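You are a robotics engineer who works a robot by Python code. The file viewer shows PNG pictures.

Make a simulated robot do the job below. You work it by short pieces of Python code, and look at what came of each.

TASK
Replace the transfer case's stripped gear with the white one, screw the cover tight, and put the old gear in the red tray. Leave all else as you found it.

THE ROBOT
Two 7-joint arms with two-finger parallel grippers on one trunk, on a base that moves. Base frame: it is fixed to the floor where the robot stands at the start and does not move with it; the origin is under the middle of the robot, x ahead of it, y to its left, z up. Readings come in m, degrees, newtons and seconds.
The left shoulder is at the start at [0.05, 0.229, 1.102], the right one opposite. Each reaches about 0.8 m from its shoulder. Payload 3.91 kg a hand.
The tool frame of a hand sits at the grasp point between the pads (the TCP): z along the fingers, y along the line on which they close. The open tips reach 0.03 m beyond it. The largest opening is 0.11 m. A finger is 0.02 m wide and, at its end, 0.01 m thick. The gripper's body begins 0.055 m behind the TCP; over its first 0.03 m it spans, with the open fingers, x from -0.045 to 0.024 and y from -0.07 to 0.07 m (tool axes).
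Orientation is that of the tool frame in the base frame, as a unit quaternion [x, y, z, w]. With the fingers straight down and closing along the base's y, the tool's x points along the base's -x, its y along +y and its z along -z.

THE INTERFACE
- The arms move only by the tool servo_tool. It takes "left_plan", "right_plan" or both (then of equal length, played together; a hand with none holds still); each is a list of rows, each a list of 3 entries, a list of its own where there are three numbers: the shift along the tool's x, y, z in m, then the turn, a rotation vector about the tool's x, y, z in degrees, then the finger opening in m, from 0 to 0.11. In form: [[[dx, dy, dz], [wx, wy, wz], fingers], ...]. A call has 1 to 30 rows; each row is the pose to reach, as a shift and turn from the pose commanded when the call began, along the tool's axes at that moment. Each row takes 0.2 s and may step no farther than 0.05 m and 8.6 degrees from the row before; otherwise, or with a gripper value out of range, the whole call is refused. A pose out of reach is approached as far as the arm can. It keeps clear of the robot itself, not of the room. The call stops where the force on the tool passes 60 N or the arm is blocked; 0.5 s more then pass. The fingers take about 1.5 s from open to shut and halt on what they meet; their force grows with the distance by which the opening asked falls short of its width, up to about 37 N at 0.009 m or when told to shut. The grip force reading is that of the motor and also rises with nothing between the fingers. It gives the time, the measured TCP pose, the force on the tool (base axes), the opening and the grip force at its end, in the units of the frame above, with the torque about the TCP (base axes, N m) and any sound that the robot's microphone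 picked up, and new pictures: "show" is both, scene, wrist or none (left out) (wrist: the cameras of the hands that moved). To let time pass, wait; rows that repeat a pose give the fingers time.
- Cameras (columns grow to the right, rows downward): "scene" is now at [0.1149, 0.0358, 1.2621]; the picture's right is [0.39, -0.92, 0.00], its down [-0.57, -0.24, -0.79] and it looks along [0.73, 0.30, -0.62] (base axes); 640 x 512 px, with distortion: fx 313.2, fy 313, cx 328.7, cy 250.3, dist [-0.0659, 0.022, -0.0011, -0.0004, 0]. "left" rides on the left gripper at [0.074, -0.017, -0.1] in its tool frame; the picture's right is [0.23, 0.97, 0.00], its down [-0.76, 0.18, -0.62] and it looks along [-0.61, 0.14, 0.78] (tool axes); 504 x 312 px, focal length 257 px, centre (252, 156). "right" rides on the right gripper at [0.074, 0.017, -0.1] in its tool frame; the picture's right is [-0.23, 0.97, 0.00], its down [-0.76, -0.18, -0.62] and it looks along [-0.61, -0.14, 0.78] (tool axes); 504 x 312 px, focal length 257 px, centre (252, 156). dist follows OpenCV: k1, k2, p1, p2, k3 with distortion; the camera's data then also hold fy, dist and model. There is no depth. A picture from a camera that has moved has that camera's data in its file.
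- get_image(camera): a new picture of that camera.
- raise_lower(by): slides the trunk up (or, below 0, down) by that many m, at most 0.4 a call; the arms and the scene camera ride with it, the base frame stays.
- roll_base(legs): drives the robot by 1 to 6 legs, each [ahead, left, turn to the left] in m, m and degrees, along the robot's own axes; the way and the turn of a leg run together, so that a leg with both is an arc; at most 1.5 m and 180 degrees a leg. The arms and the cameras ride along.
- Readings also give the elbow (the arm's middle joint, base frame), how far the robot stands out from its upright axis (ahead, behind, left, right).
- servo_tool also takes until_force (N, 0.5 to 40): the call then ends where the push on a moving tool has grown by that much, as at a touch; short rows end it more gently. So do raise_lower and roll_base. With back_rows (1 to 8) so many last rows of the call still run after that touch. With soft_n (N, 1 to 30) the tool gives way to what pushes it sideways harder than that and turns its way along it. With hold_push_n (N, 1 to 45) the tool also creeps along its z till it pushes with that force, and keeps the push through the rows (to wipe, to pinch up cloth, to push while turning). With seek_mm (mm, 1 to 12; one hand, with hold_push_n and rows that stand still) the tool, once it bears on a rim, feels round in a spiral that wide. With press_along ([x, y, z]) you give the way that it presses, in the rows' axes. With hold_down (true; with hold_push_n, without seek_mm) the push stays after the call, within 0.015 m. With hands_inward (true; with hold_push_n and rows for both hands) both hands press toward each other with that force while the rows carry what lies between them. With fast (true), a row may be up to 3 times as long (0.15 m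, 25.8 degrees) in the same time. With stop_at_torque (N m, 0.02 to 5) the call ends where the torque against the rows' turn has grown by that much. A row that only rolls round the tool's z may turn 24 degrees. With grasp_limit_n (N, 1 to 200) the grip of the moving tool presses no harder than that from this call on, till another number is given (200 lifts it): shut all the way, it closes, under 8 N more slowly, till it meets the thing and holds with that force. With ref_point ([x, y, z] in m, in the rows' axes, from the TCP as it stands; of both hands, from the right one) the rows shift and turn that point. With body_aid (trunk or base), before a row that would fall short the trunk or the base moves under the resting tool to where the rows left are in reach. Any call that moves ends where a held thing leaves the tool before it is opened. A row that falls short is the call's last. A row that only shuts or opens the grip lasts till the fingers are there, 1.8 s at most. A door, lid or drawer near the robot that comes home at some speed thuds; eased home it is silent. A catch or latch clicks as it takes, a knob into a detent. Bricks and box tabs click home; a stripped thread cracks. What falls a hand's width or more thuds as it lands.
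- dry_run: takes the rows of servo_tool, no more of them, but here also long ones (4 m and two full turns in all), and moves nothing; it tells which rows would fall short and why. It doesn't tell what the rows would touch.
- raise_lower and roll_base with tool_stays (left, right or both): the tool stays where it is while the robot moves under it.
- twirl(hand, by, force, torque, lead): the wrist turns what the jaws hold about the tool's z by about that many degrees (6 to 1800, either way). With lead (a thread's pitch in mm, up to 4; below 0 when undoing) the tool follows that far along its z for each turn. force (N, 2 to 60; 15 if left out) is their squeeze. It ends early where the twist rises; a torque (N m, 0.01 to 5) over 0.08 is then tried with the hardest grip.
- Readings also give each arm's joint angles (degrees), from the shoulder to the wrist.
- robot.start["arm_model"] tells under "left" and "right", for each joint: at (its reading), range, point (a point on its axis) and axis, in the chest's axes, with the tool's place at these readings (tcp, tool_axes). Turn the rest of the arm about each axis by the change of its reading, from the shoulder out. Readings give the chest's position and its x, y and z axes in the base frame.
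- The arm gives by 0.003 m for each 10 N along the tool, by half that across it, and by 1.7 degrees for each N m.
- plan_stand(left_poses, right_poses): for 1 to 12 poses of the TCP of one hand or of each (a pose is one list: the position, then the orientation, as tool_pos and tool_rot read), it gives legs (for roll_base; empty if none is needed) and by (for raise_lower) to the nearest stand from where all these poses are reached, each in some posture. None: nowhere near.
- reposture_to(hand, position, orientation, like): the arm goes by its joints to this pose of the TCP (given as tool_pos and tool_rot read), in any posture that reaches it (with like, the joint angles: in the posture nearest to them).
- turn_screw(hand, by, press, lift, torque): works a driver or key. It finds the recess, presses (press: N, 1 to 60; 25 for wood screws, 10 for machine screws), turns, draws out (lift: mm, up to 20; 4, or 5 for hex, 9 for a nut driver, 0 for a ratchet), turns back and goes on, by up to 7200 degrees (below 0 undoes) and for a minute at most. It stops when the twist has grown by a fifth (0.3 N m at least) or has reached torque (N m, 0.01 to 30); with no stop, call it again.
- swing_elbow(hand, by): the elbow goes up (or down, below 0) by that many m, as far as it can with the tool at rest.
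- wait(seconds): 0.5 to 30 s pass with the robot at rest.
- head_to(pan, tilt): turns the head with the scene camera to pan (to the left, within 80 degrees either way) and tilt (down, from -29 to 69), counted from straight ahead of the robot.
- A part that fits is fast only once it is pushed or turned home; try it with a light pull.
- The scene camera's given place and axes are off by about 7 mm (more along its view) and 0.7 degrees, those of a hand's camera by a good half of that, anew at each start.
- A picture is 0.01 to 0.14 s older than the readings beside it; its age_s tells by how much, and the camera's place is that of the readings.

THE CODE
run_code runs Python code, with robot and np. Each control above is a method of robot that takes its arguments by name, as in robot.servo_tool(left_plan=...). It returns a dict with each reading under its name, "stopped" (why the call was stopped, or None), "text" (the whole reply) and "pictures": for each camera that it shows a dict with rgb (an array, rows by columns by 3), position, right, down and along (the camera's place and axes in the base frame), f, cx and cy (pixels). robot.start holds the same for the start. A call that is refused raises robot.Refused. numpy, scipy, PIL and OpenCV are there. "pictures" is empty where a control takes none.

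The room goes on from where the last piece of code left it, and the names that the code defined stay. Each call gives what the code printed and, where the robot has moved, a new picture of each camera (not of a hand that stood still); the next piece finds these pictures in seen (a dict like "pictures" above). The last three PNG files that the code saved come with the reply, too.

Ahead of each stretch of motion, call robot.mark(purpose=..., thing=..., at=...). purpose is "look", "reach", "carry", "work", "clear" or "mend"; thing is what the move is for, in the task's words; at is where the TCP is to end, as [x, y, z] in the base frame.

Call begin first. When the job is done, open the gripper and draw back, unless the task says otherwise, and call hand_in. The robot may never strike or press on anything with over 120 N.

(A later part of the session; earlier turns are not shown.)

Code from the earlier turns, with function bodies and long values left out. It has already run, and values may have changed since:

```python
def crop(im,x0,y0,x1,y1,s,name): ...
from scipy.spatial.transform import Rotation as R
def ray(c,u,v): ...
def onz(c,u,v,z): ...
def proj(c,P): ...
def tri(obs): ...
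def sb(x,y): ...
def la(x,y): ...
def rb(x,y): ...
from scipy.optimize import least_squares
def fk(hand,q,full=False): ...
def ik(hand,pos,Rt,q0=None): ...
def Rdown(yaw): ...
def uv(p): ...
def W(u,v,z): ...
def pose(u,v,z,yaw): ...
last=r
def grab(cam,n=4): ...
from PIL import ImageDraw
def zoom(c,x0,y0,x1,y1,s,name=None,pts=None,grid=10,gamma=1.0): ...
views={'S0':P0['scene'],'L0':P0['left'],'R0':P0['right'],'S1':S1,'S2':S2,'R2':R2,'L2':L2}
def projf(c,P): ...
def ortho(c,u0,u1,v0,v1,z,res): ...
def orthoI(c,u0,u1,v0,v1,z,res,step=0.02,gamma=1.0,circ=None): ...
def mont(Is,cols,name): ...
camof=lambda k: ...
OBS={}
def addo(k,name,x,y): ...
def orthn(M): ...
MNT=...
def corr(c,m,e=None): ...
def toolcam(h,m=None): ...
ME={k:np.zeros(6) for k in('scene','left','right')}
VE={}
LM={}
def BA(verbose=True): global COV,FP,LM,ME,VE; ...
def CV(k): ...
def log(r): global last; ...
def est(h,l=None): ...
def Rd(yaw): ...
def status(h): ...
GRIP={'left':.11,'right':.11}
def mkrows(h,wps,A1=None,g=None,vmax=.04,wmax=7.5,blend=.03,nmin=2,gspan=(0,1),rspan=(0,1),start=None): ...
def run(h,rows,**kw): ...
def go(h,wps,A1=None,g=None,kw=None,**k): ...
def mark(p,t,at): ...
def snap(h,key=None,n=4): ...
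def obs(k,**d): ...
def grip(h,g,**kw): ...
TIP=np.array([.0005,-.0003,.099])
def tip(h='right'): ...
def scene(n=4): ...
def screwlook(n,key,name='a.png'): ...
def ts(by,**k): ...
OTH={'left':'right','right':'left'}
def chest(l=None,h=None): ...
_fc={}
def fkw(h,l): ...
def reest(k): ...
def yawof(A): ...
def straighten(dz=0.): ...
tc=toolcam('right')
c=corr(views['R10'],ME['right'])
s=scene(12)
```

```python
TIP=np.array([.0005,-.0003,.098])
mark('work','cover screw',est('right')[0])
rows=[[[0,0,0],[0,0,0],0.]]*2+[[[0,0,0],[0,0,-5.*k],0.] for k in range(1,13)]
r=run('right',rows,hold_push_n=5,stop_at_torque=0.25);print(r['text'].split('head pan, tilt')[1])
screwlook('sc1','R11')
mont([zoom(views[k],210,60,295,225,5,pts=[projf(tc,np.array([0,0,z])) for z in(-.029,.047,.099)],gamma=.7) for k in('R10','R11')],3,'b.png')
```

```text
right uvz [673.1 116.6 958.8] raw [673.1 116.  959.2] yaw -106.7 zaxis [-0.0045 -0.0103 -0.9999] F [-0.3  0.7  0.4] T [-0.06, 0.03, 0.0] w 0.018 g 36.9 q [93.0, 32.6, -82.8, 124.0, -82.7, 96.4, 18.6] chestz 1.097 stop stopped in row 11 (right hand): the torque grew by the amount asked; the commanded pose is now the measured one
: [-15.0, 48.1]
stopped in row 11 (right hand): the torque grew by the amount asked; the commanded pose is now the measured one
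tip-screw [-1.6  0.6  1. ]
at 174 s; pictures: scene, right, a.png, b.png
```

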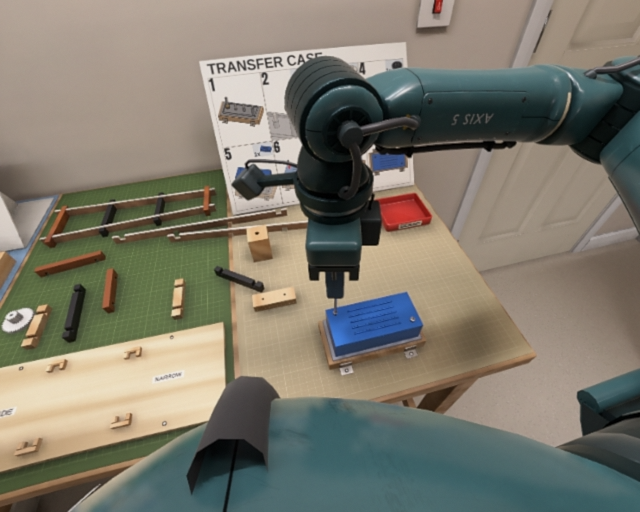

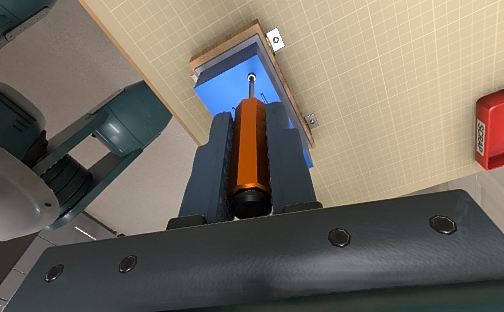

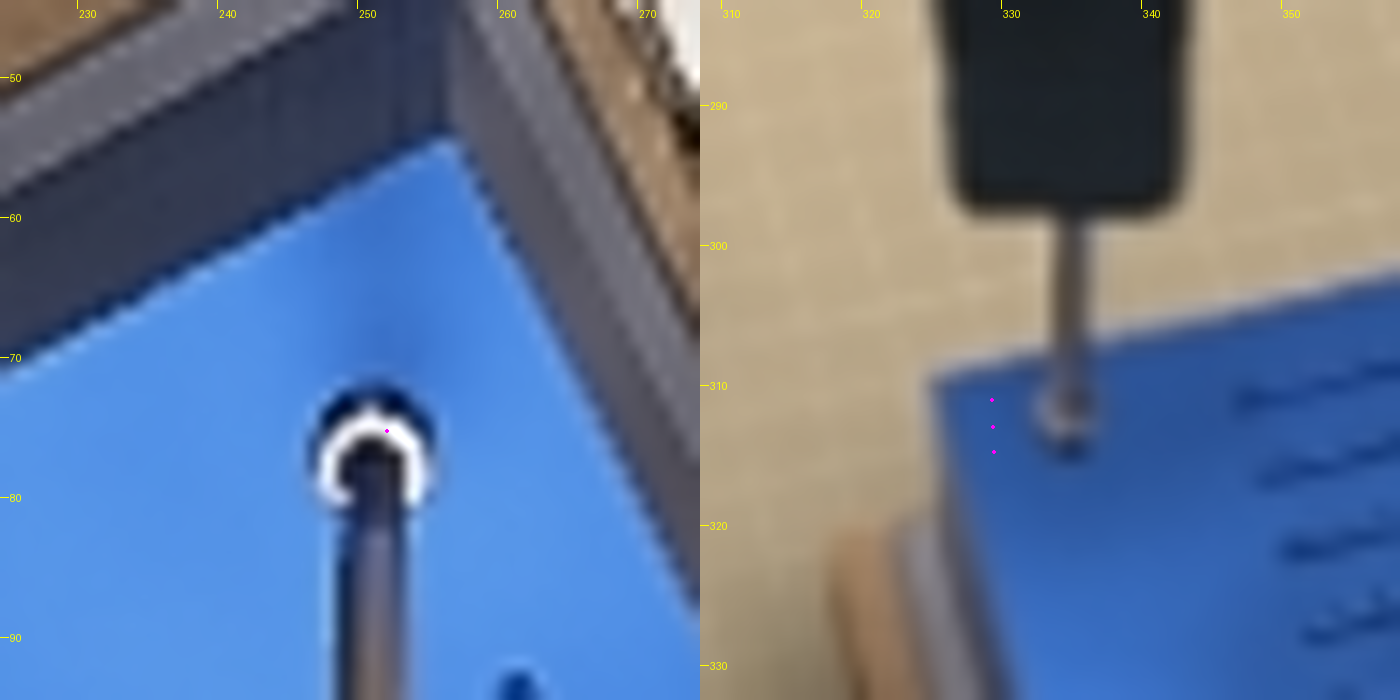

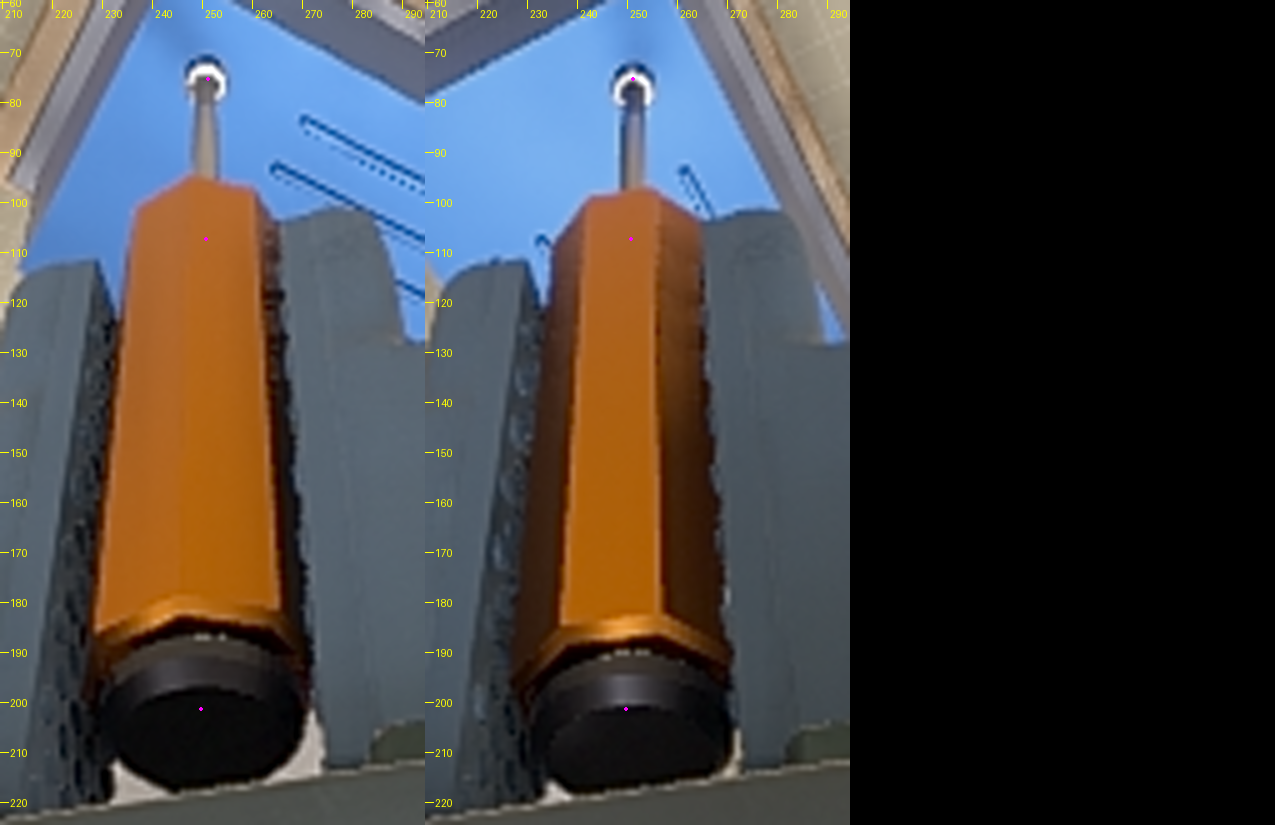

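```python
from scipy.ndimage import map_coordinates, gaussian_filter1d
def edgefit(c,Pa,Pb,rng=3.0,n=60,chan=None,thr=6):
    im=c['rgb'].astype(np.float32);H,Wd=im.shape[:2];pts=[]
    for t in np.linspace(.04,.96,n):
        q=projf(c,Pa+(Pb-Pa)*t);q2=projf(c,Pa+(Pb-Pa)*(t+.01));d=(q2-q)/np.linalg.norm(q2-q);nn=np.array([-d[1],d[0]])
        if not(4<q[0]<Wd-5 and 4<q[1]<H-5):continue
        s=np.arange(-rng,rng+.01,.1);xy=q+s[:,None]*nn
        pr=np.array([map_coordinates(im[...,k],[xy[:,1],xy[:,0]],order=1) for k in range(3)])
        g=np.linalg.norm(gaussian_filter1d(pr,5,axis=1,order=1,mode='nearest'),axis=0)*10;i=g.argmax()
        if 3<i<len(s)-4 and g[i]>thr:pts.append(xy[i])
    pts=np.array(pts)
    if len(pts)<10:return None
    rs=np.array([ray(c,*p)[1] for p in pts]);best=None;rg=np.random.default_rng(0)
    for it in range(200):
        i,j=rg.choice(len(rs),2,replace=False);nv=np.cross(rs[i],rs[j]);nv/=np.linalg.norm(nv);m=np.abs(rs@nv)<.4/c['f']
        if best is None or m.sum()>best.sum():best=m
    if best.sum()<12:return None
    return np.linalg.svd(rs[best])[2][-1],int(best.sum())
def addquad(k,names,P,use):
    c=corr(views[k],ME[camof(k)],VE.get(k));E=[edgefit(c,P[i],P[(i+1)%4]) for i in range(4)]
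    for i in use:
        a,b=E[i-1],E[i]
        if a is None or b is None:continue
        d=np.cross(a[0],b[0]);d*=np.sign(d@c['along']);q=projf(c,c['position']+d/np.linalg.norm(d))
        print(k,names[i],a[1],b[1],np.round(q-projf(c,P[i]),1));OBS[(k,names[i])]=q
CN=['cBL','cBR','cFR','cFL'];CP=[W(.6846,.1274,.8575),W(.6815,.0025,.8575),W(.6235,.004,.8575),W(.6265,.129,.8575)]
for k,use in dict(S2=[0,1,2,3],R6=[0],R7=[0],R8=[0,3],R9=[0,3],R10=[0,1,2],R11=[0,3]).items(): addquad(k,CN,CP,use)
c=corr(views['R10'],ME['right'])
OBS[('R10','sc2')]=projf(c,W(.72-742*.00012,.145-1121*.00012,.856))
OBS[('R10','brBL')]=projf(c,W(.72-107*.00012,.145-196*.00012,.856));OBS[('R6','brBL')]=np.array([274.5,41.7])
OBS[('R10','brBR')]=projf(c,W(.72-123*.00012,.145-846*.00012,.856));addo('R2','brBR',932,443)
BA()
```

```text
S2 cBL 59 60 [-0.3 -0.1]
S2 cBR 60 60 [0.5 0. ]
S2 cFR 60 60 [ 0.8 -0.1]
S2 cFL 60 59 [-0.2 -0.3]
R6 cBL 58 24 [ 1.1 -0.5]
R7 cBL 60 20 [-0.5 -0.7]
R8 cBL 59 47 [0.5 0.6]
R9 cBL 60 58 [0.3 1. ]
R10 cBL 49 58 [0.5 1.1]
R10 cBR 58 60 [0.9 1.3]
R10 cFR 60 15 [0.8 1.6]
R11 cBL 60 31 [0.1 0.1]
R11 cFL 19 60 [ 0.3 -0. ]
left fing [ 0.1 -0.1 -0.1  0.1 -0.1  0.  -0.   0.1]
right fing [ 0.1 -0.2  0.   0.1 -0.1  0.2  0.2 -0.2]
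L0 {'bBR': 0.0, 'bFL': 0.2, 'bFR': 0.3, 'brFL': 0.1, 'h1': 0.3, 'h2': 0.1, 'sc1': 0.2}
L2 {'bBL': 0.1, 'bBR': 0.1, 'gear': 0.1}
R0 {'brFL': 0.1}
R10 {'brBL': 0.1, 'brBR': 0.1, 'cBL': 0.1, 'cBR': 0.0, 'cFR': 0.1, 'sc2': 0.2}
R11 {'cBL': 0.1, 'cFL': 0.0}
R2 {'brBR': 0.1, 'cap': 0.3, 'h1': 0.2, 'h2': 0.1, 'kFL': 0.1, 'kFR': 0.5, 'kTL': 0.3, 'kTR': 0.2}
R3 {'cap': 0.2, 'kFR': 0.0, 'kTL': 0.4, 'kTR': 0.2}
R4 {'cap': 0.1, 'kFL': 0.0, 'kFR': 0.2, 'kTL': 0.3, 'kTR': 0.1}
R6 {'brBL': 0.2, 'cBL': 0.2, 'sc1': 0.1}
R7 {'cBL': 0.2}
R8 {'cBL': 0.0}
R9 {'cBL': 0.1}
S0 {'bBL': 0.1, 'bBR': 0.4, 'bFL': 0.1, 'bFR': 0.3, 'brFL': 0.3, 'brFR': 0.2, 'cap': 0.4, 'h1': 0.2, 'h2': 0.2, 'kFL': 0.3, 'kFR': 0.4, 'kTL': 0.8, 'kTR': 0.7, 'sc1': 0.4, 'sc2': 0.0}
S1 {'bBL': 0.1, 'bBR': 0.1, 'bFL': 0.2, 'bFR': 0.1, 'cap': 0.8, 'gear': 0.1, 'h1': 0.0, 'h2': 0.1, 'kFL': 0.5, 'kFR': 0.6, 'kTL': 0.1, 'kTR': 0.3, 'sc1': 0.1, 'sc2': 0.1}
S2 {'bBL': 0.0, 'bBR': 0.2, 'bFR': 0.0, 'brFL': 0.1, 'brFR': 0.1, 'cBL': 0.2, 'cBR': 0.0, 'cFL': 0.0, 'cFR': 0.2, 'cap': 0.4, 'gear': 0.1, 'h1': 0.1, 'h2': 0.0, 'kFL': 0.1, 'kFR': 0.2, 'kTL': 0.4, 'kTR': 0.1, 'sc1': 0.2, 'sc2': 0.2}
scene [-1.302  -1.4008 -3.2518] [ 0.1222 -0.3981  0.9207]
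left [-4.4512 -2.838   1.1203] [0.5266 0.1188 0.6627]
right [ 0.8333 -2.3173  3.7473] [-0.073   0.1412 -0.3579]
fp [0.0095 0.0553 0.0298]
bBL [737.9 583.7 806.6] [1.1 1.3 2. ]
bBR [731.1 362.9 807.3] [1.  0.8 1.6]
bFL [611.4 586.4 807.9] [1.2 2.3 2.5]
bFR [605.  366.4 808. ] [0.9 0.9 1.9]
brBL [698.2 114.3 800.3] [0.5 0.8 3.4]
brBR [696.6  16.9 805.4] [0.5 2.8 5.3]
brFL [613.2 116.2 799.5] [0.9 0.6 1.6]
brFR [610.1  16.7 800.2] [1.2 0.7 2. ]
cBL [684.7 127.8 858. ] [0.3 0.3 1.2]
cBR [681.4   1.7 857.4] [0.5 0.8 1.4]
cFL [626.8 129.3 857.7] [0.5 0.5 1.4]
cFR [623.    3.2 858. ] [0.5 0.8 1.4]
cap [874.1 203.8 930. ] [0.8 0.4 1.2]
gear [836.4 625.  817.9] [1.6 1.9 2.4]
h1 [759.2 215.2 813.4] [0.8 0.5 1.6]
h2 [758.5 179.  813. ] [0.8 0.5 1.5]
kFL [856.  222.1 800.3] [0.8 0.5 1.6]
kFR [855.1 186.7 799.7] [0.8 0.5 1.5]
kTL [856.4 222.6 853.1] [0.7 0.4 1.5]
kTR [855.3 186.4 854.1] [0.7 0.4 1.4]
sc1 [673.4 115.9 860.9] [0.5 0.4 1.2]
sc2 [634.5  15.5 861.2] [0.5 0.6 1.2]
at 174 s; pictures: none, as the robot has not moved
```

```python
TIP=np.array([-.0008,0,.097])
A=Rd(-100);t=LM['sc2']+[0,0,.008]-A@TIP;p0=est('right')[0]
print(uv(LM['sc2']))
if np.linalg.norm(uv(LM['sc2'])-[.6348,.0154,.8605])<.003:
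    mark('reach','cover screw',t)
    rows=mkrows('right',[p0+[0,0,.022],t+[0,0,.012],t],A,blend=.01,vmax=.025,rspan=(.2,.9))
    print(robot.dry_run(right_plan=rows)['text'])
    run('right',rows)
    screwlook('sc2','R12')
    s=scene(8);c=corr(views['R12'],ME['right'])
    mont([orthoI(s,.615,.695,-.005,.135,.856,.00012,.005),orthoI(c,.615,.695,-.005,.135,.856,.00012,.005)],1,'c.png')
```

```text
[0.6345 0.0155 0.8612]
every row is in reach
right uvz [635.2  16.8 964.7] raw [635.6  17.7 964. ] yaw -100.0 zaxis [-0.     -0.0035 -1.    ] F [ 0.7  0.5 -0.4] T [-0.01, 0.0, 0.0] w 0.018 g 36.7 q [91.1, 55.8, -77.2, 138.6, -79.2, 98.7, 3.6] chestz 1.0971 stop None
tip-screw [0.6 0.2 6.5]
at 177 s; pictures: scene, right, a.png, c.png
```

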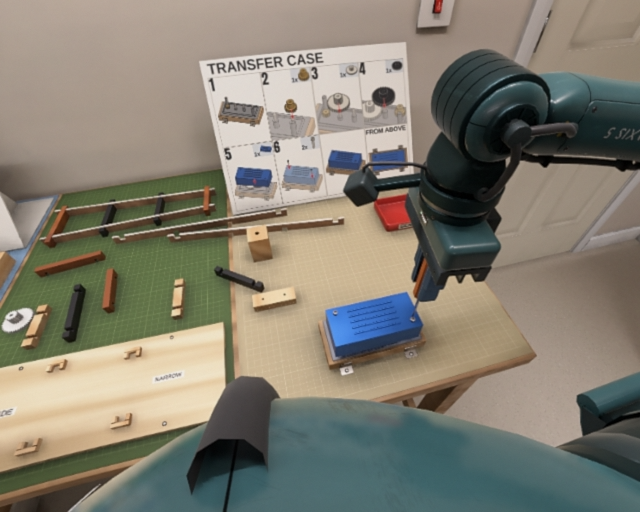

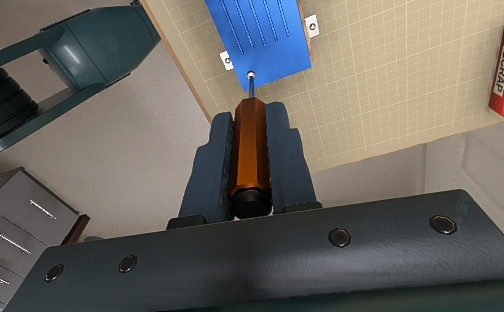

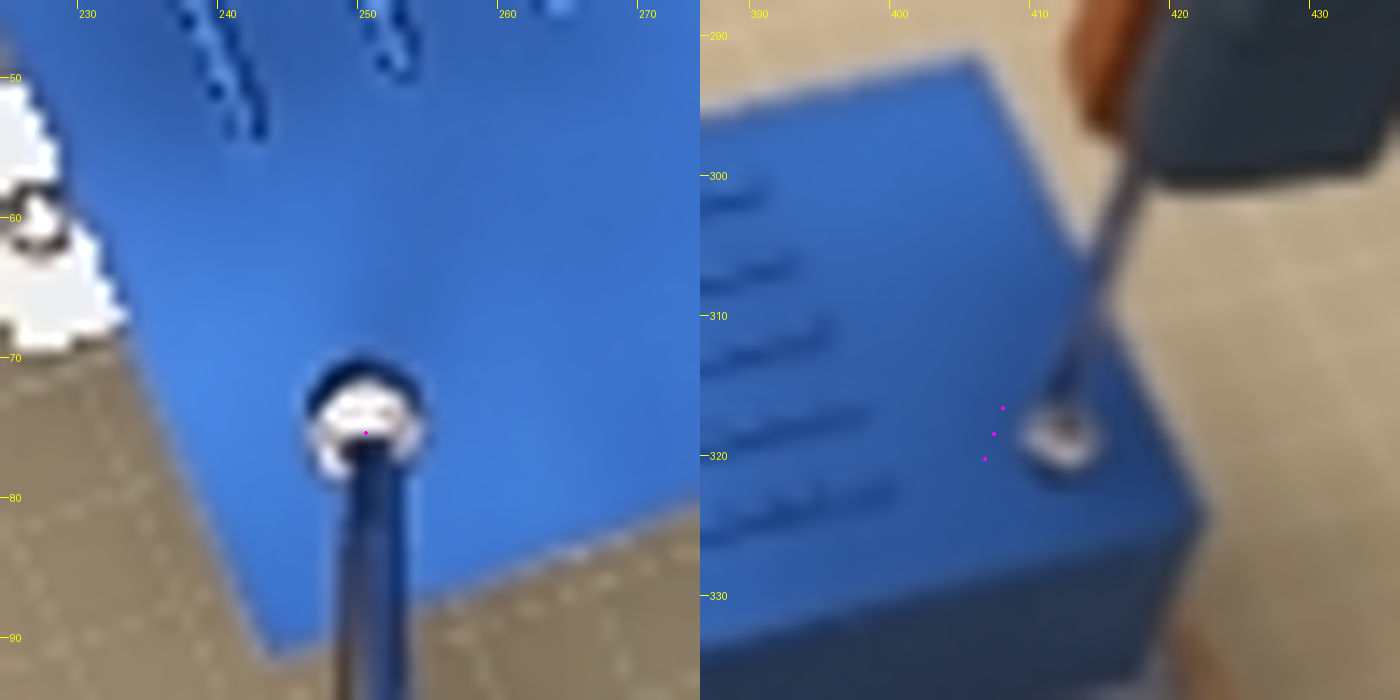

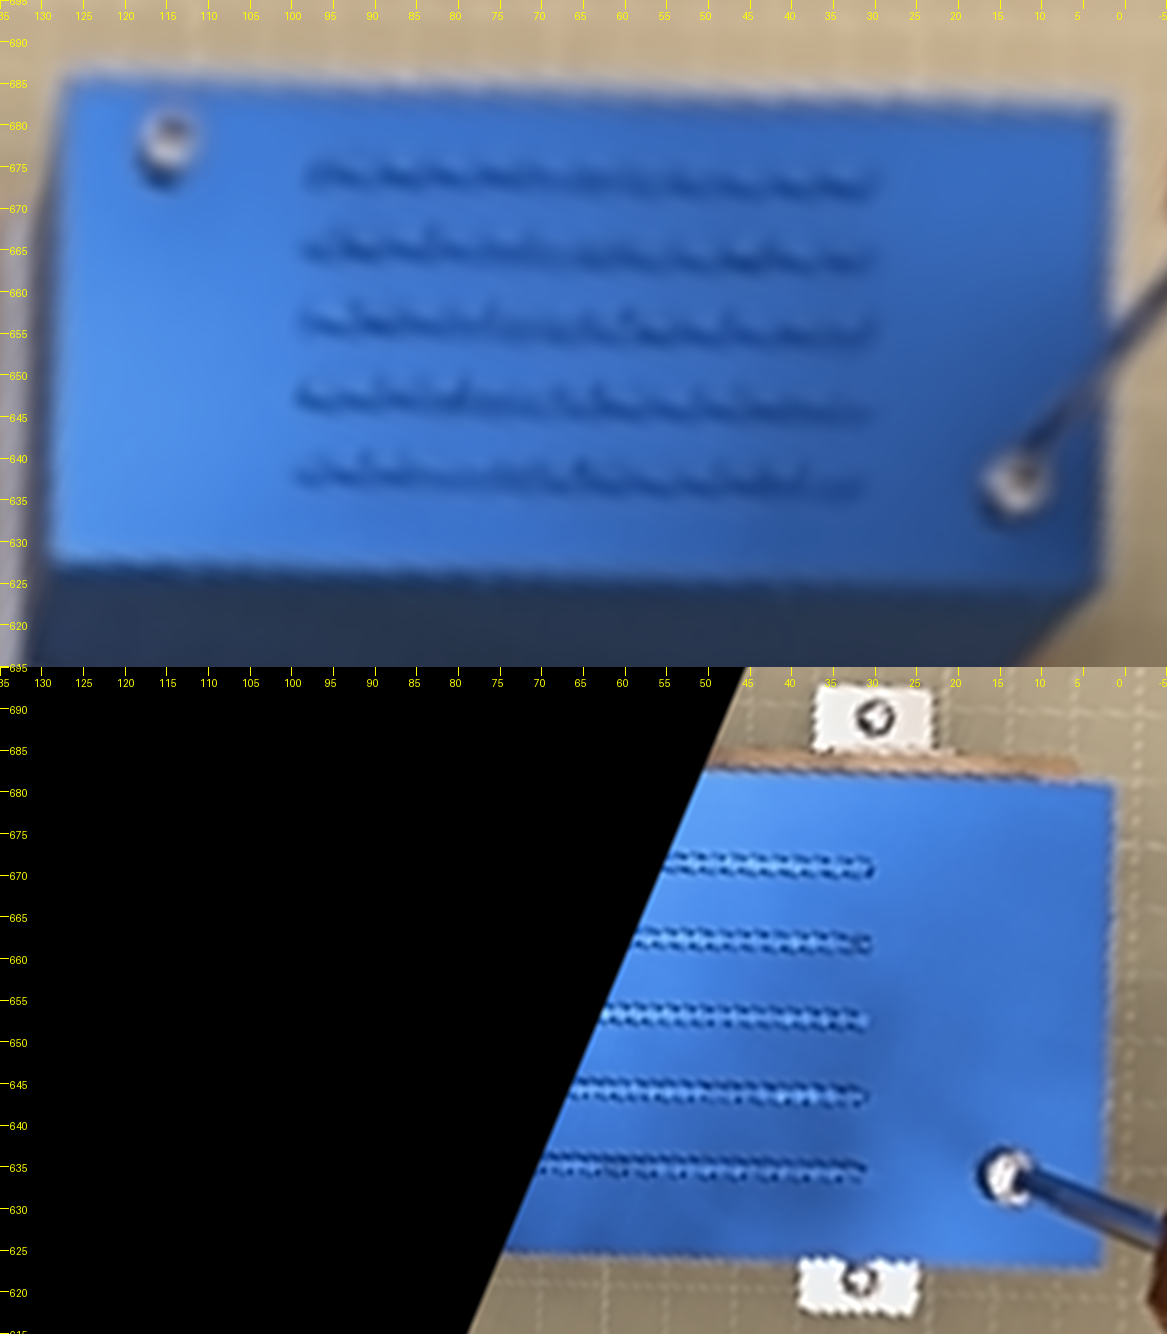

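```python
mark('work','cover screw',est('right')[0])
tot=0
r=ts(-1400,press=10,lift=5);tot+=r['turned']
if r['stopped'] is None and tot>-1350 and np.degrees(np.arccos(-est('right')[1][2,2]))<1.6:
    r=ts(-1400-tot,press=10,lift=5);tot+=r['turned']
print(tot)
screwlook('sc2','R13')
```

```text
235.9 : [-15.0, 48.1]
turned: -362.0 None
right uvz [633.7  15.1 963.2] raw [634.1  15.7 963. ] yaw 44.2 zaxis [ 0.014   0.0075 -0.9999] F [-0.7  0.4  0.3] T [-0.01, -0.02, -0.03] w 0.0179 g 37.0 q [78.1, 54.2, -63.4, 139.6, -82.3, 105.7, -139.4] chestz 1.0971 stop None
285.7 : [-15.0, 48.1]
turned: -1037.0 None
right uvz [634.   15.3 960.5] raw [634.8  15.2 960.9] yaw -152.0 zaxis [-0.0008 -0.002  -1.    ] F [ 1.2 -0.7 -0.7] T [-0.02, -0.01, 0.0] w 0.0179 g 36.9 q [85.5, 55.7, -72.6, 139.2, -81.1, 100.9, 55.9] chestz 1.0981 stop None
-1399.0
tip-screw [-1.3 -0.7  2.3]
at 286 s; pictures: scene, right, a.png
```

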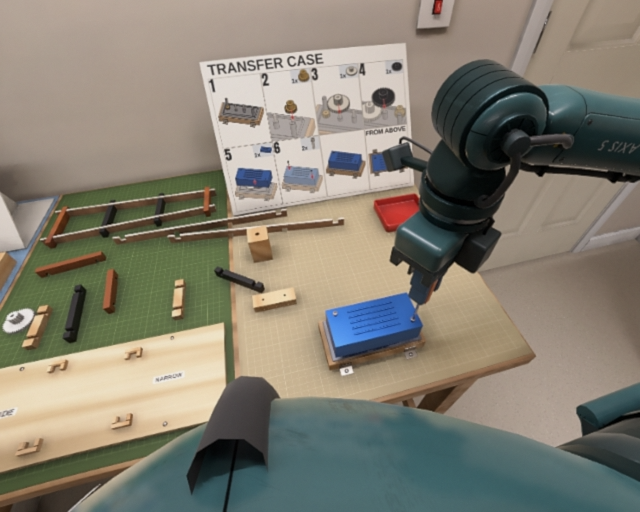

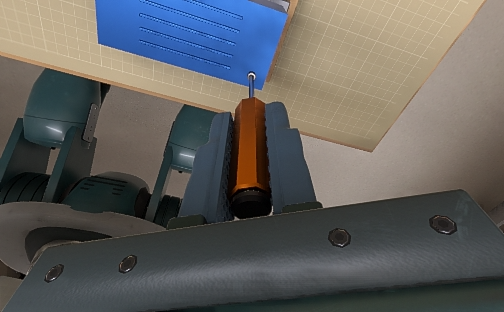

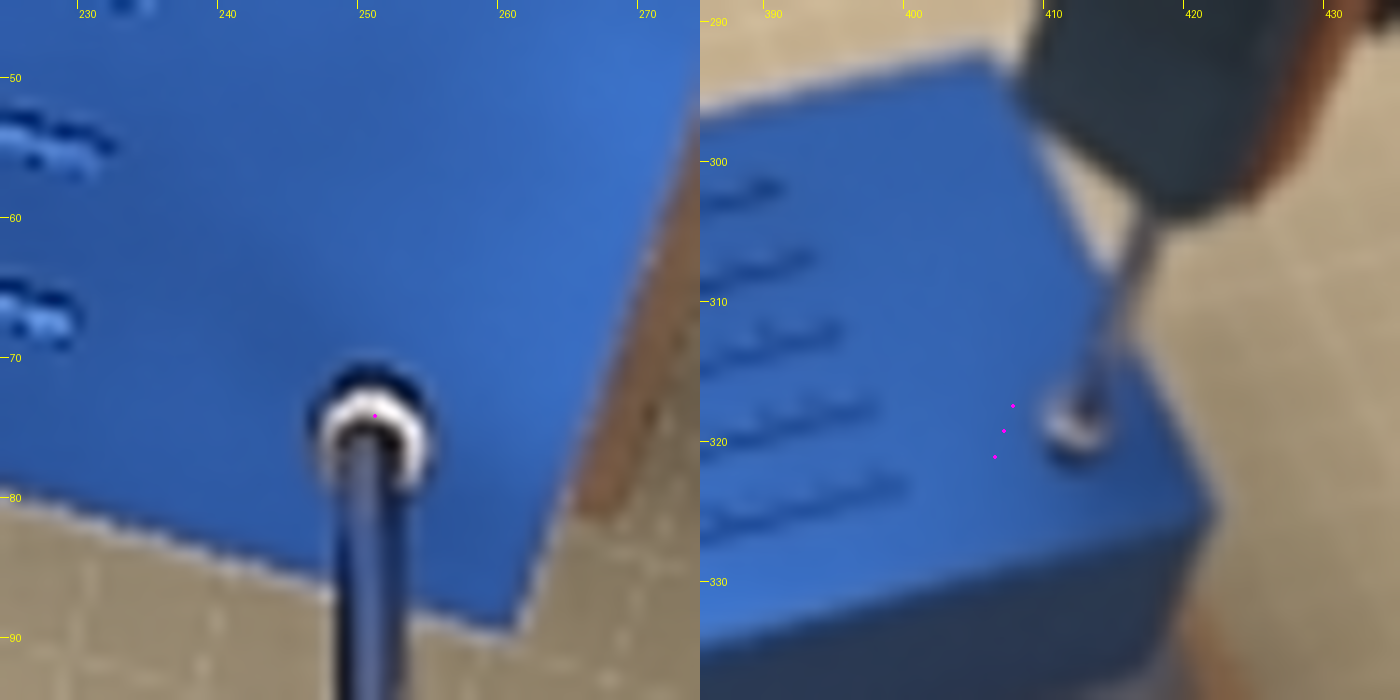

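```python
r=ts(-450,press=8,lift=5,torque=0.22);tot+=r['turned'];print(tot)
screwlook('sc2','R14')
s=scene(8)
orthoI(s,.615,.695,-.005,.135,.856,.00012,.005).save('c.png')
mont([zoom(views[k],210,60,295,225,5,pts=[projf(tc,np.array([0,0,z])) for z in(-.029,.047,.099)],gamma=.7) for k in('R6','R12','R14')],3,'b.png')
```

```text
304.4 : [-15.0, 48.1]
turned: -443.0 None
right uvz [633.1  14.6 963.7] raw [632.5  14.2 963.5] yaw 42.0 zaxis [ 0.0136  0.0085 -0.9999] F [ 0.5 -0.3  0.4] T [-0.01, 0.01, 0.01] w 0.0179 g 37.1 q [76.4, 53.9, -61.7, 139.7, -82.7, 106.6, -137.2] chestz 1.0981 stop None
-1842.0
tip-screw [0.6 0.5 5.5]
at 304 s; pictures: scene, right, a.png, c.png, b.png
```

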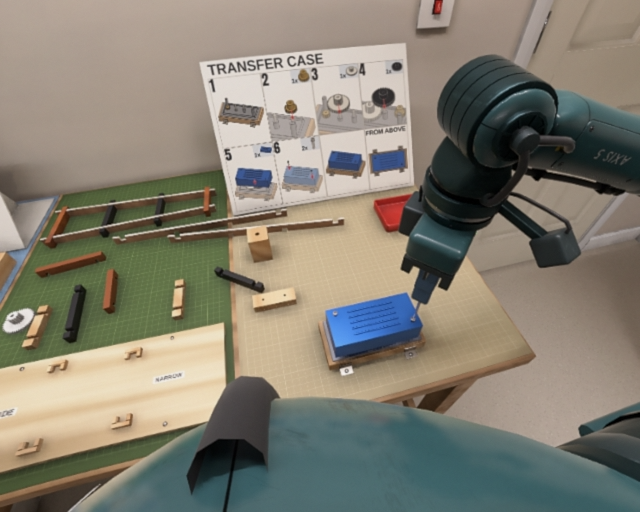

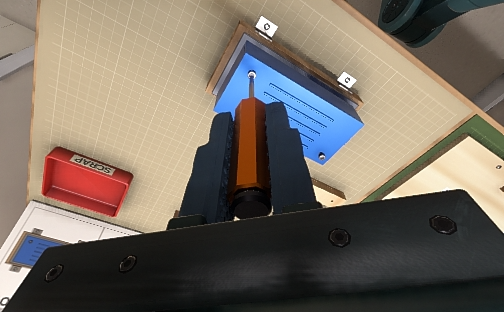

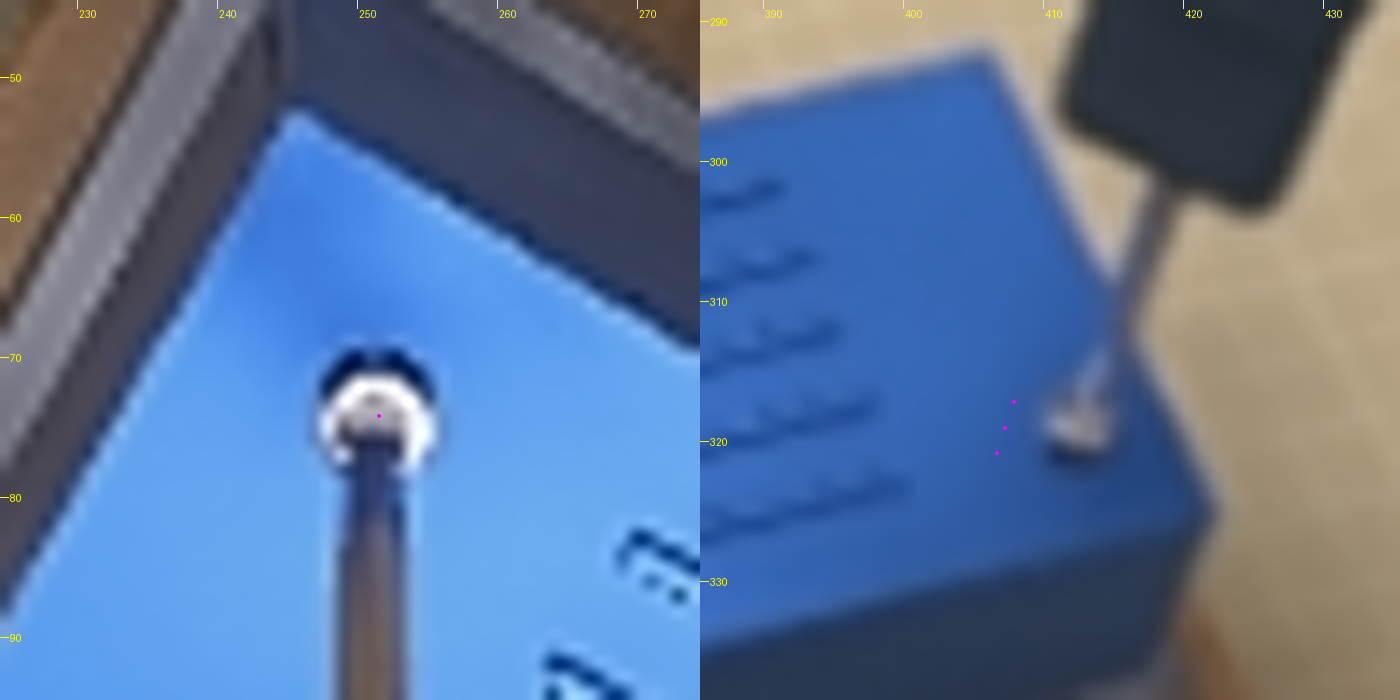

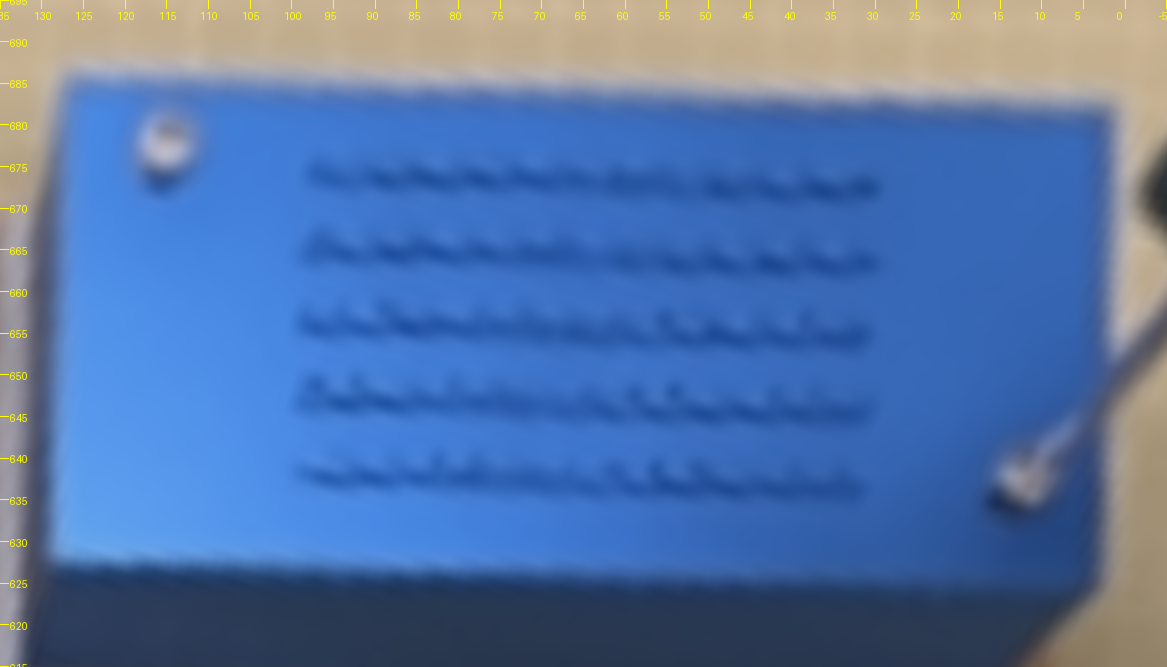

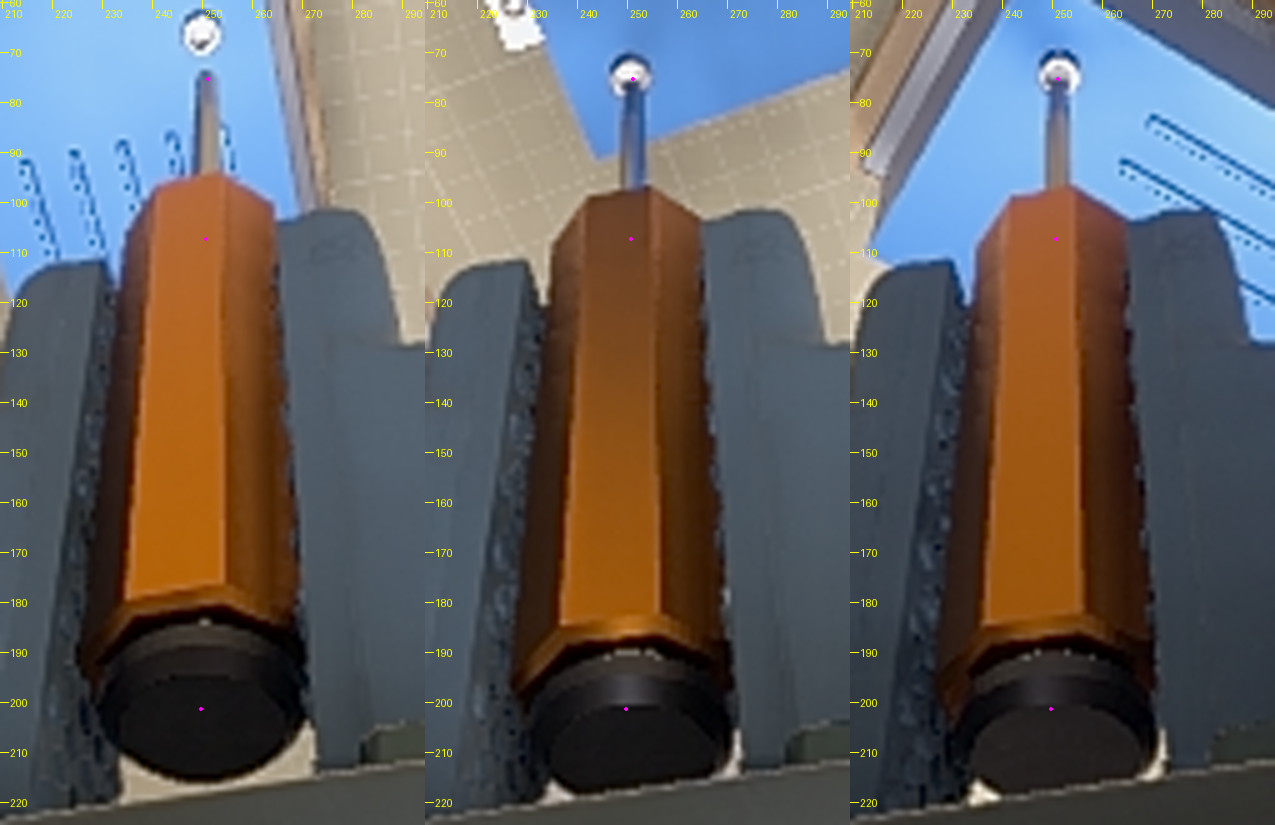

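```python
CP=[LM[n] for n in CN]
def edgepts(c,Pa,Pb,rng=3.0,n=60,thr=6):
    im=c['rgb'].astype(np.float32);H,Wd=im.shape[:2];pts=[]
    for t in np.linspace(.04,.96,n):
        q=projf(c,Pa+(Pb-Pa)*t);q2=projf(c,Pa+(Pb-Pa)*(t+.01));d=(q2-q)/np.linalg.norm(q2-q);nn=np.array([-d[1],d[0]])
        if not(4<q[0]<Wd-5 and 4<q[1]<H-5):continue
        s=np.arange(-rng,rng+.01,.1);xy=q+s[:,None]*nn
        pr=np.array([map_coordinates(im[...,k],[xy[:,1],xy[:,0]],order=1) for k in range(3)])
        if (pr[2]-pr[0]).max()<70:continue
        g=np.linalg.norm(gaussian_filter1d(pr,5,axis=1,order=1,mode='nearest'),axis=0)*10;i=g.argmax()
        if 3<i<len(s)-4 and g[i]>thr:pts.append(xy[i])
    return pts
def regcover(c):
    rows=[];b=[]
    for i in range(4):
        Pa,Pb=CP[i],CP[(i+1)%4];d=(Pb-Pa)[:2];nn=np.array([-d[1],d[0]])/np.linalg.norm(d)
        for q in edgepts(c,Pa,Pb): rows.append(nn);b.append(nn@(Pa-onz(c,*q,.8578))[:2])
    rows=np.array(rows);b=np.array(b)
    s=least_squares(lambda x:(rows@x-b*1000),[0,0],loss='cauchy',f_scale=.2).x
    d=dict(c);d['position']=c['position']+np.r_[s/1000,0];return d,s
Is=[]
for n,ks in(('sc1',('R6','R8','R9','R10','R11','R14')),('sc2',('R10','R12','R13','R14'))):
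    for k in ks:
        c,s=regcover(corr(views[k],ME['right']));P=LM[n].copy();P[2]=.8578;q=projf(c,P+[0,0,.004]);x0,y0=int(q[0])-10,int(q[1])-10
        I=zoom(c,x0,y0,x0+21,y0+21,16,grid=0);d=ImageDraw.Draw(I);d.text((2,2),n+' '+k,fill='yellow')
        for hz,col in((.004,'lime'),(.007,'red')):
            ring=projf(c,P+np.array([[.0035*np.cos(a),.0035*np.sin(a),hz] for a in np.linspace(0,2*np.pi,40)]))
            d.line([tuple((p-[x0,y0]+.5)*16) for p in ring],fill=col)
        Is.append(I);print(n,k,s)
mont(Is,4,'a.png')
```

```text
sc1 R6 [-0.4555 -0.4409]
sc1 R8 [ 0.0339 -0.2894]
sc1 R9 [-0.3476 -0.4644]
sc1 R10 [0.2054 0.9218]
sc1 R11 [-0.0622  0.2028]
sc1 R14 [ 0.228  -0.2191]
sc2 R10 [0.2054 0.9218]
sc2 R12 [ 0.0942 -0.3879]
sc2 R13 [ 0.7581 -0.1669]
sc2 R14 [ 0.228  -0.2191]
at 304 s; pictures: a.png
```

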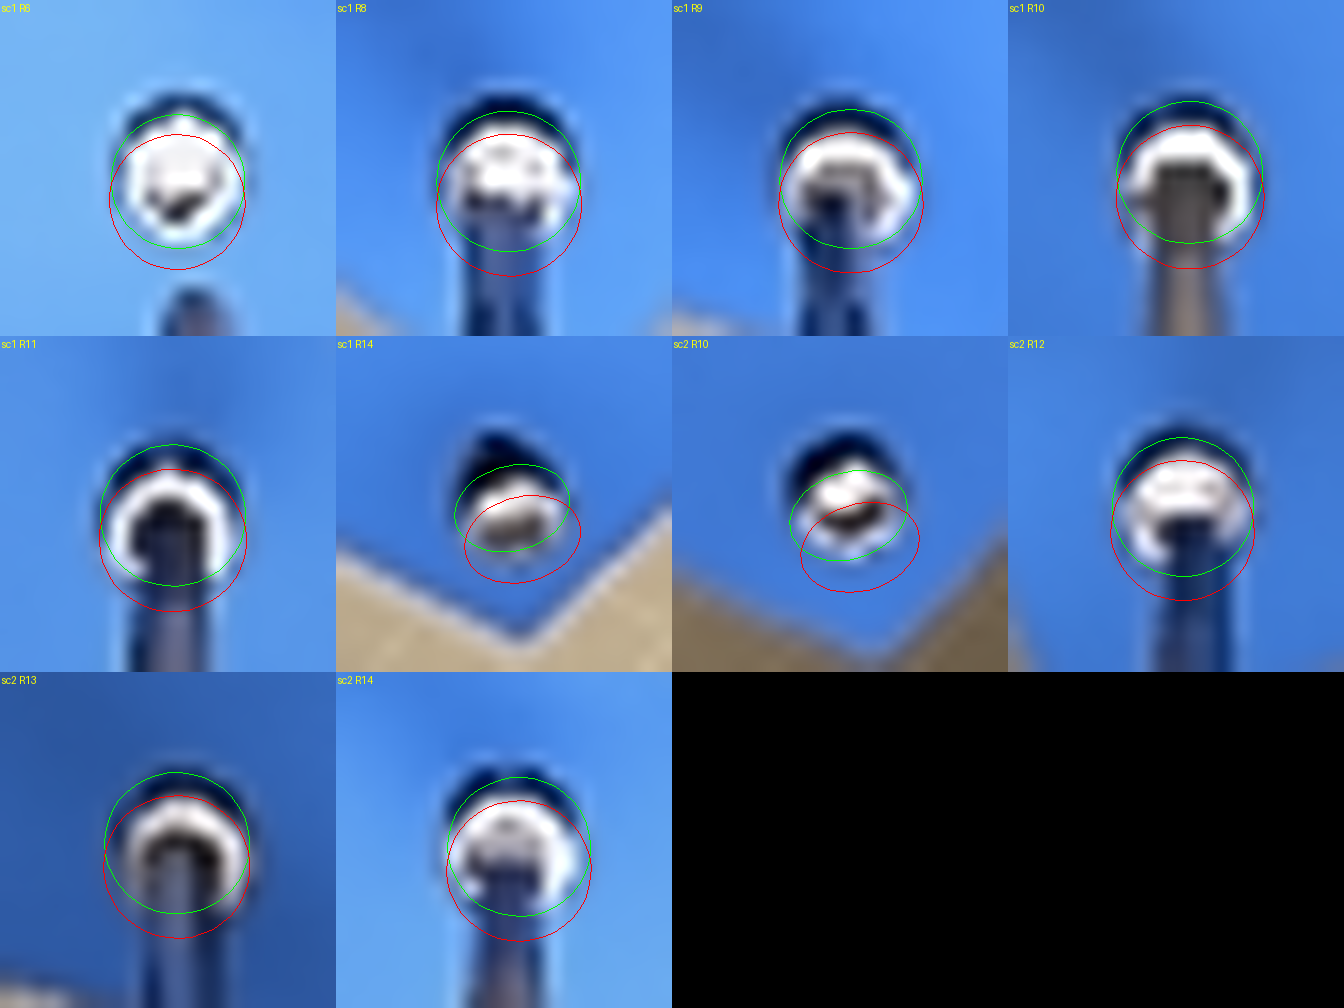

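```python
def both(La,Ra,dry=True,**kw):
    n=max(len(mkrows('left',**La)),len(mkrows('right',**Ra)))
    while True:
        lr=mkrows('left',nmin=n,**La);rr=mkrows('right',nmin=n,**Ra)
        if len(lr)==len(rr):break
        n+=1
    t=robot.dry_run(left_plan=lr,right_plan=rr)['text'];print(n,t)
    if 'every row is in reach' not in t or 'short' in t: return None
    r=log(robot.servo_tool(left_plan=lr,right_plan=rr,**kw));GRIP['left']=lr[-1][2];GRIP['right']=rr[-1][2];status('left');status('right');return r
CC=np.mean(CP,0);CY=-1.55
p0=est('right')[0]
mark('reach','cover',[CC[0],CC[1],.866])
r=both(dict(wps=[W(.66,.20,.97),[CC[0],CC[1],.925]],A1=Rd(-90+CY),g=.085,blend=.1),dict(wps=[p0+[0,0,.03],W(.72,-.19,1.0)],A1=Rd(-24.5),rspan=(.1,1),blend=.02))
if r:
    c=snap('left','L3');print(regcover(c)[1])
    orthoI(c,.60,.71,-.015,.145,.8578,.00012,.005).save('b.png')
```

```text
22 left hand would fall short: row 13, 14, 15, 16, 17, 18, 19, 20, 21, 22 (row 13: joint 1, 2 at its end (1 is at the shoulder); short by 0.035 m and 6.0 degrees; the last pose is in reach with the trunk moved by 0.15 m; with body_aid the robot looks for a place from which the rows are in reach)
at 304 s; pictures: scene
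```

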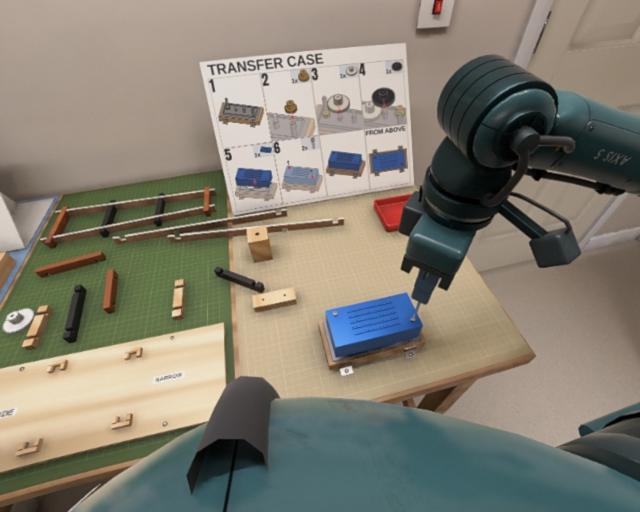

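```python
for wps in ([W(.70,.50,.93),[CC[0],CC[1],.925]],[W(.66,.56,.91),[CC[0],CC[1],.925]],[W(.60,.56,.91),[CC[0],CC[1],.925]],[W(.76,.45,.95),[CC[0],CC[1],.925]]):
    rows=mkrows('left',wps,Rd(-90+CY),.085,blend=.08,vmax=.048);print(len(rows),robot.dry_run(left_plan=rows)['text'])
def ikw(h,p,A,q0):
    cp,cA=chest();q,e=ik(h,cA.T@(np.array(p)-cp),cA.T@A,q0);el=cp+cA@fk(h,q,True)[2][3];return np.round(q,1),round(e,2),uv(el)
for p in ([CC[0],CC[1],.96],[CC[0],CC[1],.866],W(.795,.075,.848),W(.78,.075,.848),W(.836,.625,.835)):
    print(ikw('left',p,Rd(-90+CY),[85,10,80,90,90,-90,0]))
```

```text
20 left hand would fall short: row 12, 13, 14, 15, 16, 17, 18, 19, 20 (row 12: joint 1, 2 at its end (1 is at the shoulder); short by 0.028 m and 4.0 degrees; the last pose is in reach with the trunk moved by 0.15 m; with body_aid the robot looks for a place from which the rows are in reach)
22 left hand would fall short: row 13, 14, 15, 16, 17, 18, 19, 20, 21, 22 (row 13: joint 1, 2 at its end (1 is at the shoulder); short by 0.004 m and 0.0 degrees; the last pose is in reach with the trunk moved by 0.15 m; with body_aid the robot looks for a place from which the rows are in reach)
22 left hand would fall short: row 9, 10, 11, 21, 22 (row 9: joint 4 at its end (1 is at the shoulder); short by 0.011 m and 2.0 degrees; the last pose is in reach with the trunk moved by 0.15 m; with body_aid the robot looks for a place from which the rows are in reach)
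20 left hand would fall short: row 12, 13, 14, 15, 16, 17, 18, 19, 20 (row 12: joint 1, 2 at its end (1 is at the shoulder); short by 0.041 m and 6.0 degrees; the last pose is in reach with the trunk moved by 0.15 m; with body_aid the robot looks for a place from which the rows are in reach)
(array([  75.6,  -12.8,  -69.2,   92.9,   75.9, -114. ,    8.5]), np.float64(0.0), array([0.6831, 0.3406, 1.0325]))
(array([  57.4,  -12.1,  -71.1,   93. ,   56.4, -114. ,    0.7]), np.float64(0.0), array([0.6482, 0.3444, 0.9441]))
(array([  56.5,  -17.8,  -52.6,   64. ,   36.6, -110.1,  -31.4]), np.float64(0.0), array([0.6415, 0.3179, 0.9498]))
(array([  55.6,  -16.5,  -54.8,   68.2,   38.6, -111.2,  -28.3]), np.float64(0.0), array([0.6406, 0.3242, 0.944 ]))
(array([  37.9,   42. ,  -13.9,   80.7,   45.3, -111.6,  -87.3]), np.float64(0.0), array([0.5517, 0.6316, 0.9276]))
at 304 s; pictures: scene
```

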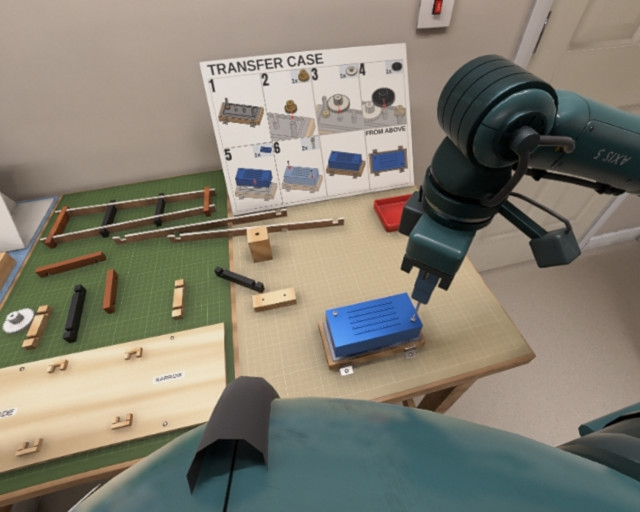

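```python
p0=est('right')[0];t=W(.72,-.19,1.0)
mark('clear','screwdriver',t)
rows=mkrows('right',[p0+[0,0,.03],t],Rd(-24.5),rspan=(.1,1),blend=.02);print(robot.dry_run(right_plan=rows)['text'])
run('right',rows)
for wps in ([W(.66,.20,.97),[CC[0],CC[1],.925]],[W(.625,.56,.90),[CC[0],CC[1],.925]],[W(.62,.58,.90),W(.66,.4,.91),[CC[0],CC[1],.925]]):
    rows=mkrows('left',wps,Rd(-90+CY),.085,blend=.08,vmax=.048);print(len(rows),robot.dry_run(left_plan=rows)['text'])
for p in ([CC[0],CC[1],.96],[CC[0],CC[1],.866],W(.795,.075,.848),W(.836,.625,.835)):
    print(ikw('left',p,Rd(-90+CY),[85,-12,-85,93,85,-95,5]))
qa=np.array(last['left_joint angles']);qb=ikw('left',[CC[0],CC[1],.96],Rd(-90+CY),[85,-12,-85,93,85,-95,5])[0];cp,cA=chest()
for s in np.linspace(0,1,9):
    p,A=fk('left',qa+(qb-qa)*s);print(uv(cp+cA@p),uv(cA@A[:,2]))
```

```text
every row is in reach
right uvz [ 720.5 -190.2 1000.8] raw [ 720.6 -190.3 1001.2] yaw -24.5 zaxis [-0.0034 -0.0044 -1.    ] F [-0.   0.2 -1.6] T [-0.02, 0.0, -0.01] w 0.0179 g 37.2 q [83.2, 78.7, -65.0, 111.6, -84.4, 107.7, -122.0] chestz 1.0985 stop None
20 left hand would fall short: row 12, 13, 14, 15, 16, 17, 18, 19, 20 (row 12: joint 1, 2 at its end (1 is at the shoulder); short by 0.041 m and 7.0 degrees; another posture of the arm reaches the last pose; with body_aid the robot looks for a place from which the rows are in reach)
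22 left hand would fall short: row 14, 15, 16, 17, 18, 19, 20, 21, 22 (row 14: joint 1, 2 at its end (1 is at the shoulder); short by 0.044 m and 6.0 degrees; another posture of the arm reaches the last pose; with body_aid the robot looks for a place from which the rows are in reach)
23 left hand would fall short: row 14, 15, 16, 17, 18, 19, 20, 21, 22, 23 (row 14: joint 1, 2 at its end (1 is at the shoulder); short by 0.012 m and 2.0 degrees; another posture of the arm reaches the last pose; with body_aid the robot looks for a place from which the rows are in reach)
(array([ 89.1,  -9.2, -80.3,  92.9,  89.6, -99.9,  10.4]), np.float64(0.0), array([0.6956, 0.3587, 1.0985]))
(array([ 80.6,  -8.2, -90.1,  93. ,  80.8, -91.7,   9.6]), np.float64(0.0), array([0.6926, 0.3635, 1.0504]))
(array([ 80.9,  -9.5, -89.5,  63.9,  81.1, -87.8, -18. ]), np.float64(0.0), array([0.6914, 0.3568, 1.0524]))
(array([ 77.6,  63.2, -86. ,  80.7,  85.7, -82.1, -74. ]), np.float64(0.0), array([0.5469, 0.6955, 1.0676]))
[0.6768 0.5861 1.0739] [-0.0002  0.0014 -1.    ]
[0.6841 0.5993 1.0286] [ 0.0217 -0.2201 -0.9752]
[0.7058 0.5714 0.9807] [ 0.0063 -0.4142 -0.9102]
[0.7354 0.5051 0.9473] [-0.0589 -0.5483 -0.8342]
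[0.7587 0.4111 0.9368] [-0.1613 -0.5968 -0.786 ]
[0.762  0.3054 0.9454] [-0.2596 -0.5481 -0.7951]
[0.7399 0.2045 0.9607] [-0.2952 -0.4102 -0.8629]
[0.6987 0.1222 0.9681] [-0.2152 -0.2121 -0.9533]
[0.6537 0.0656 0.9598] [ 0.0002  0.0004 -1.    ]
at 308 s; pictures: scene, right
```

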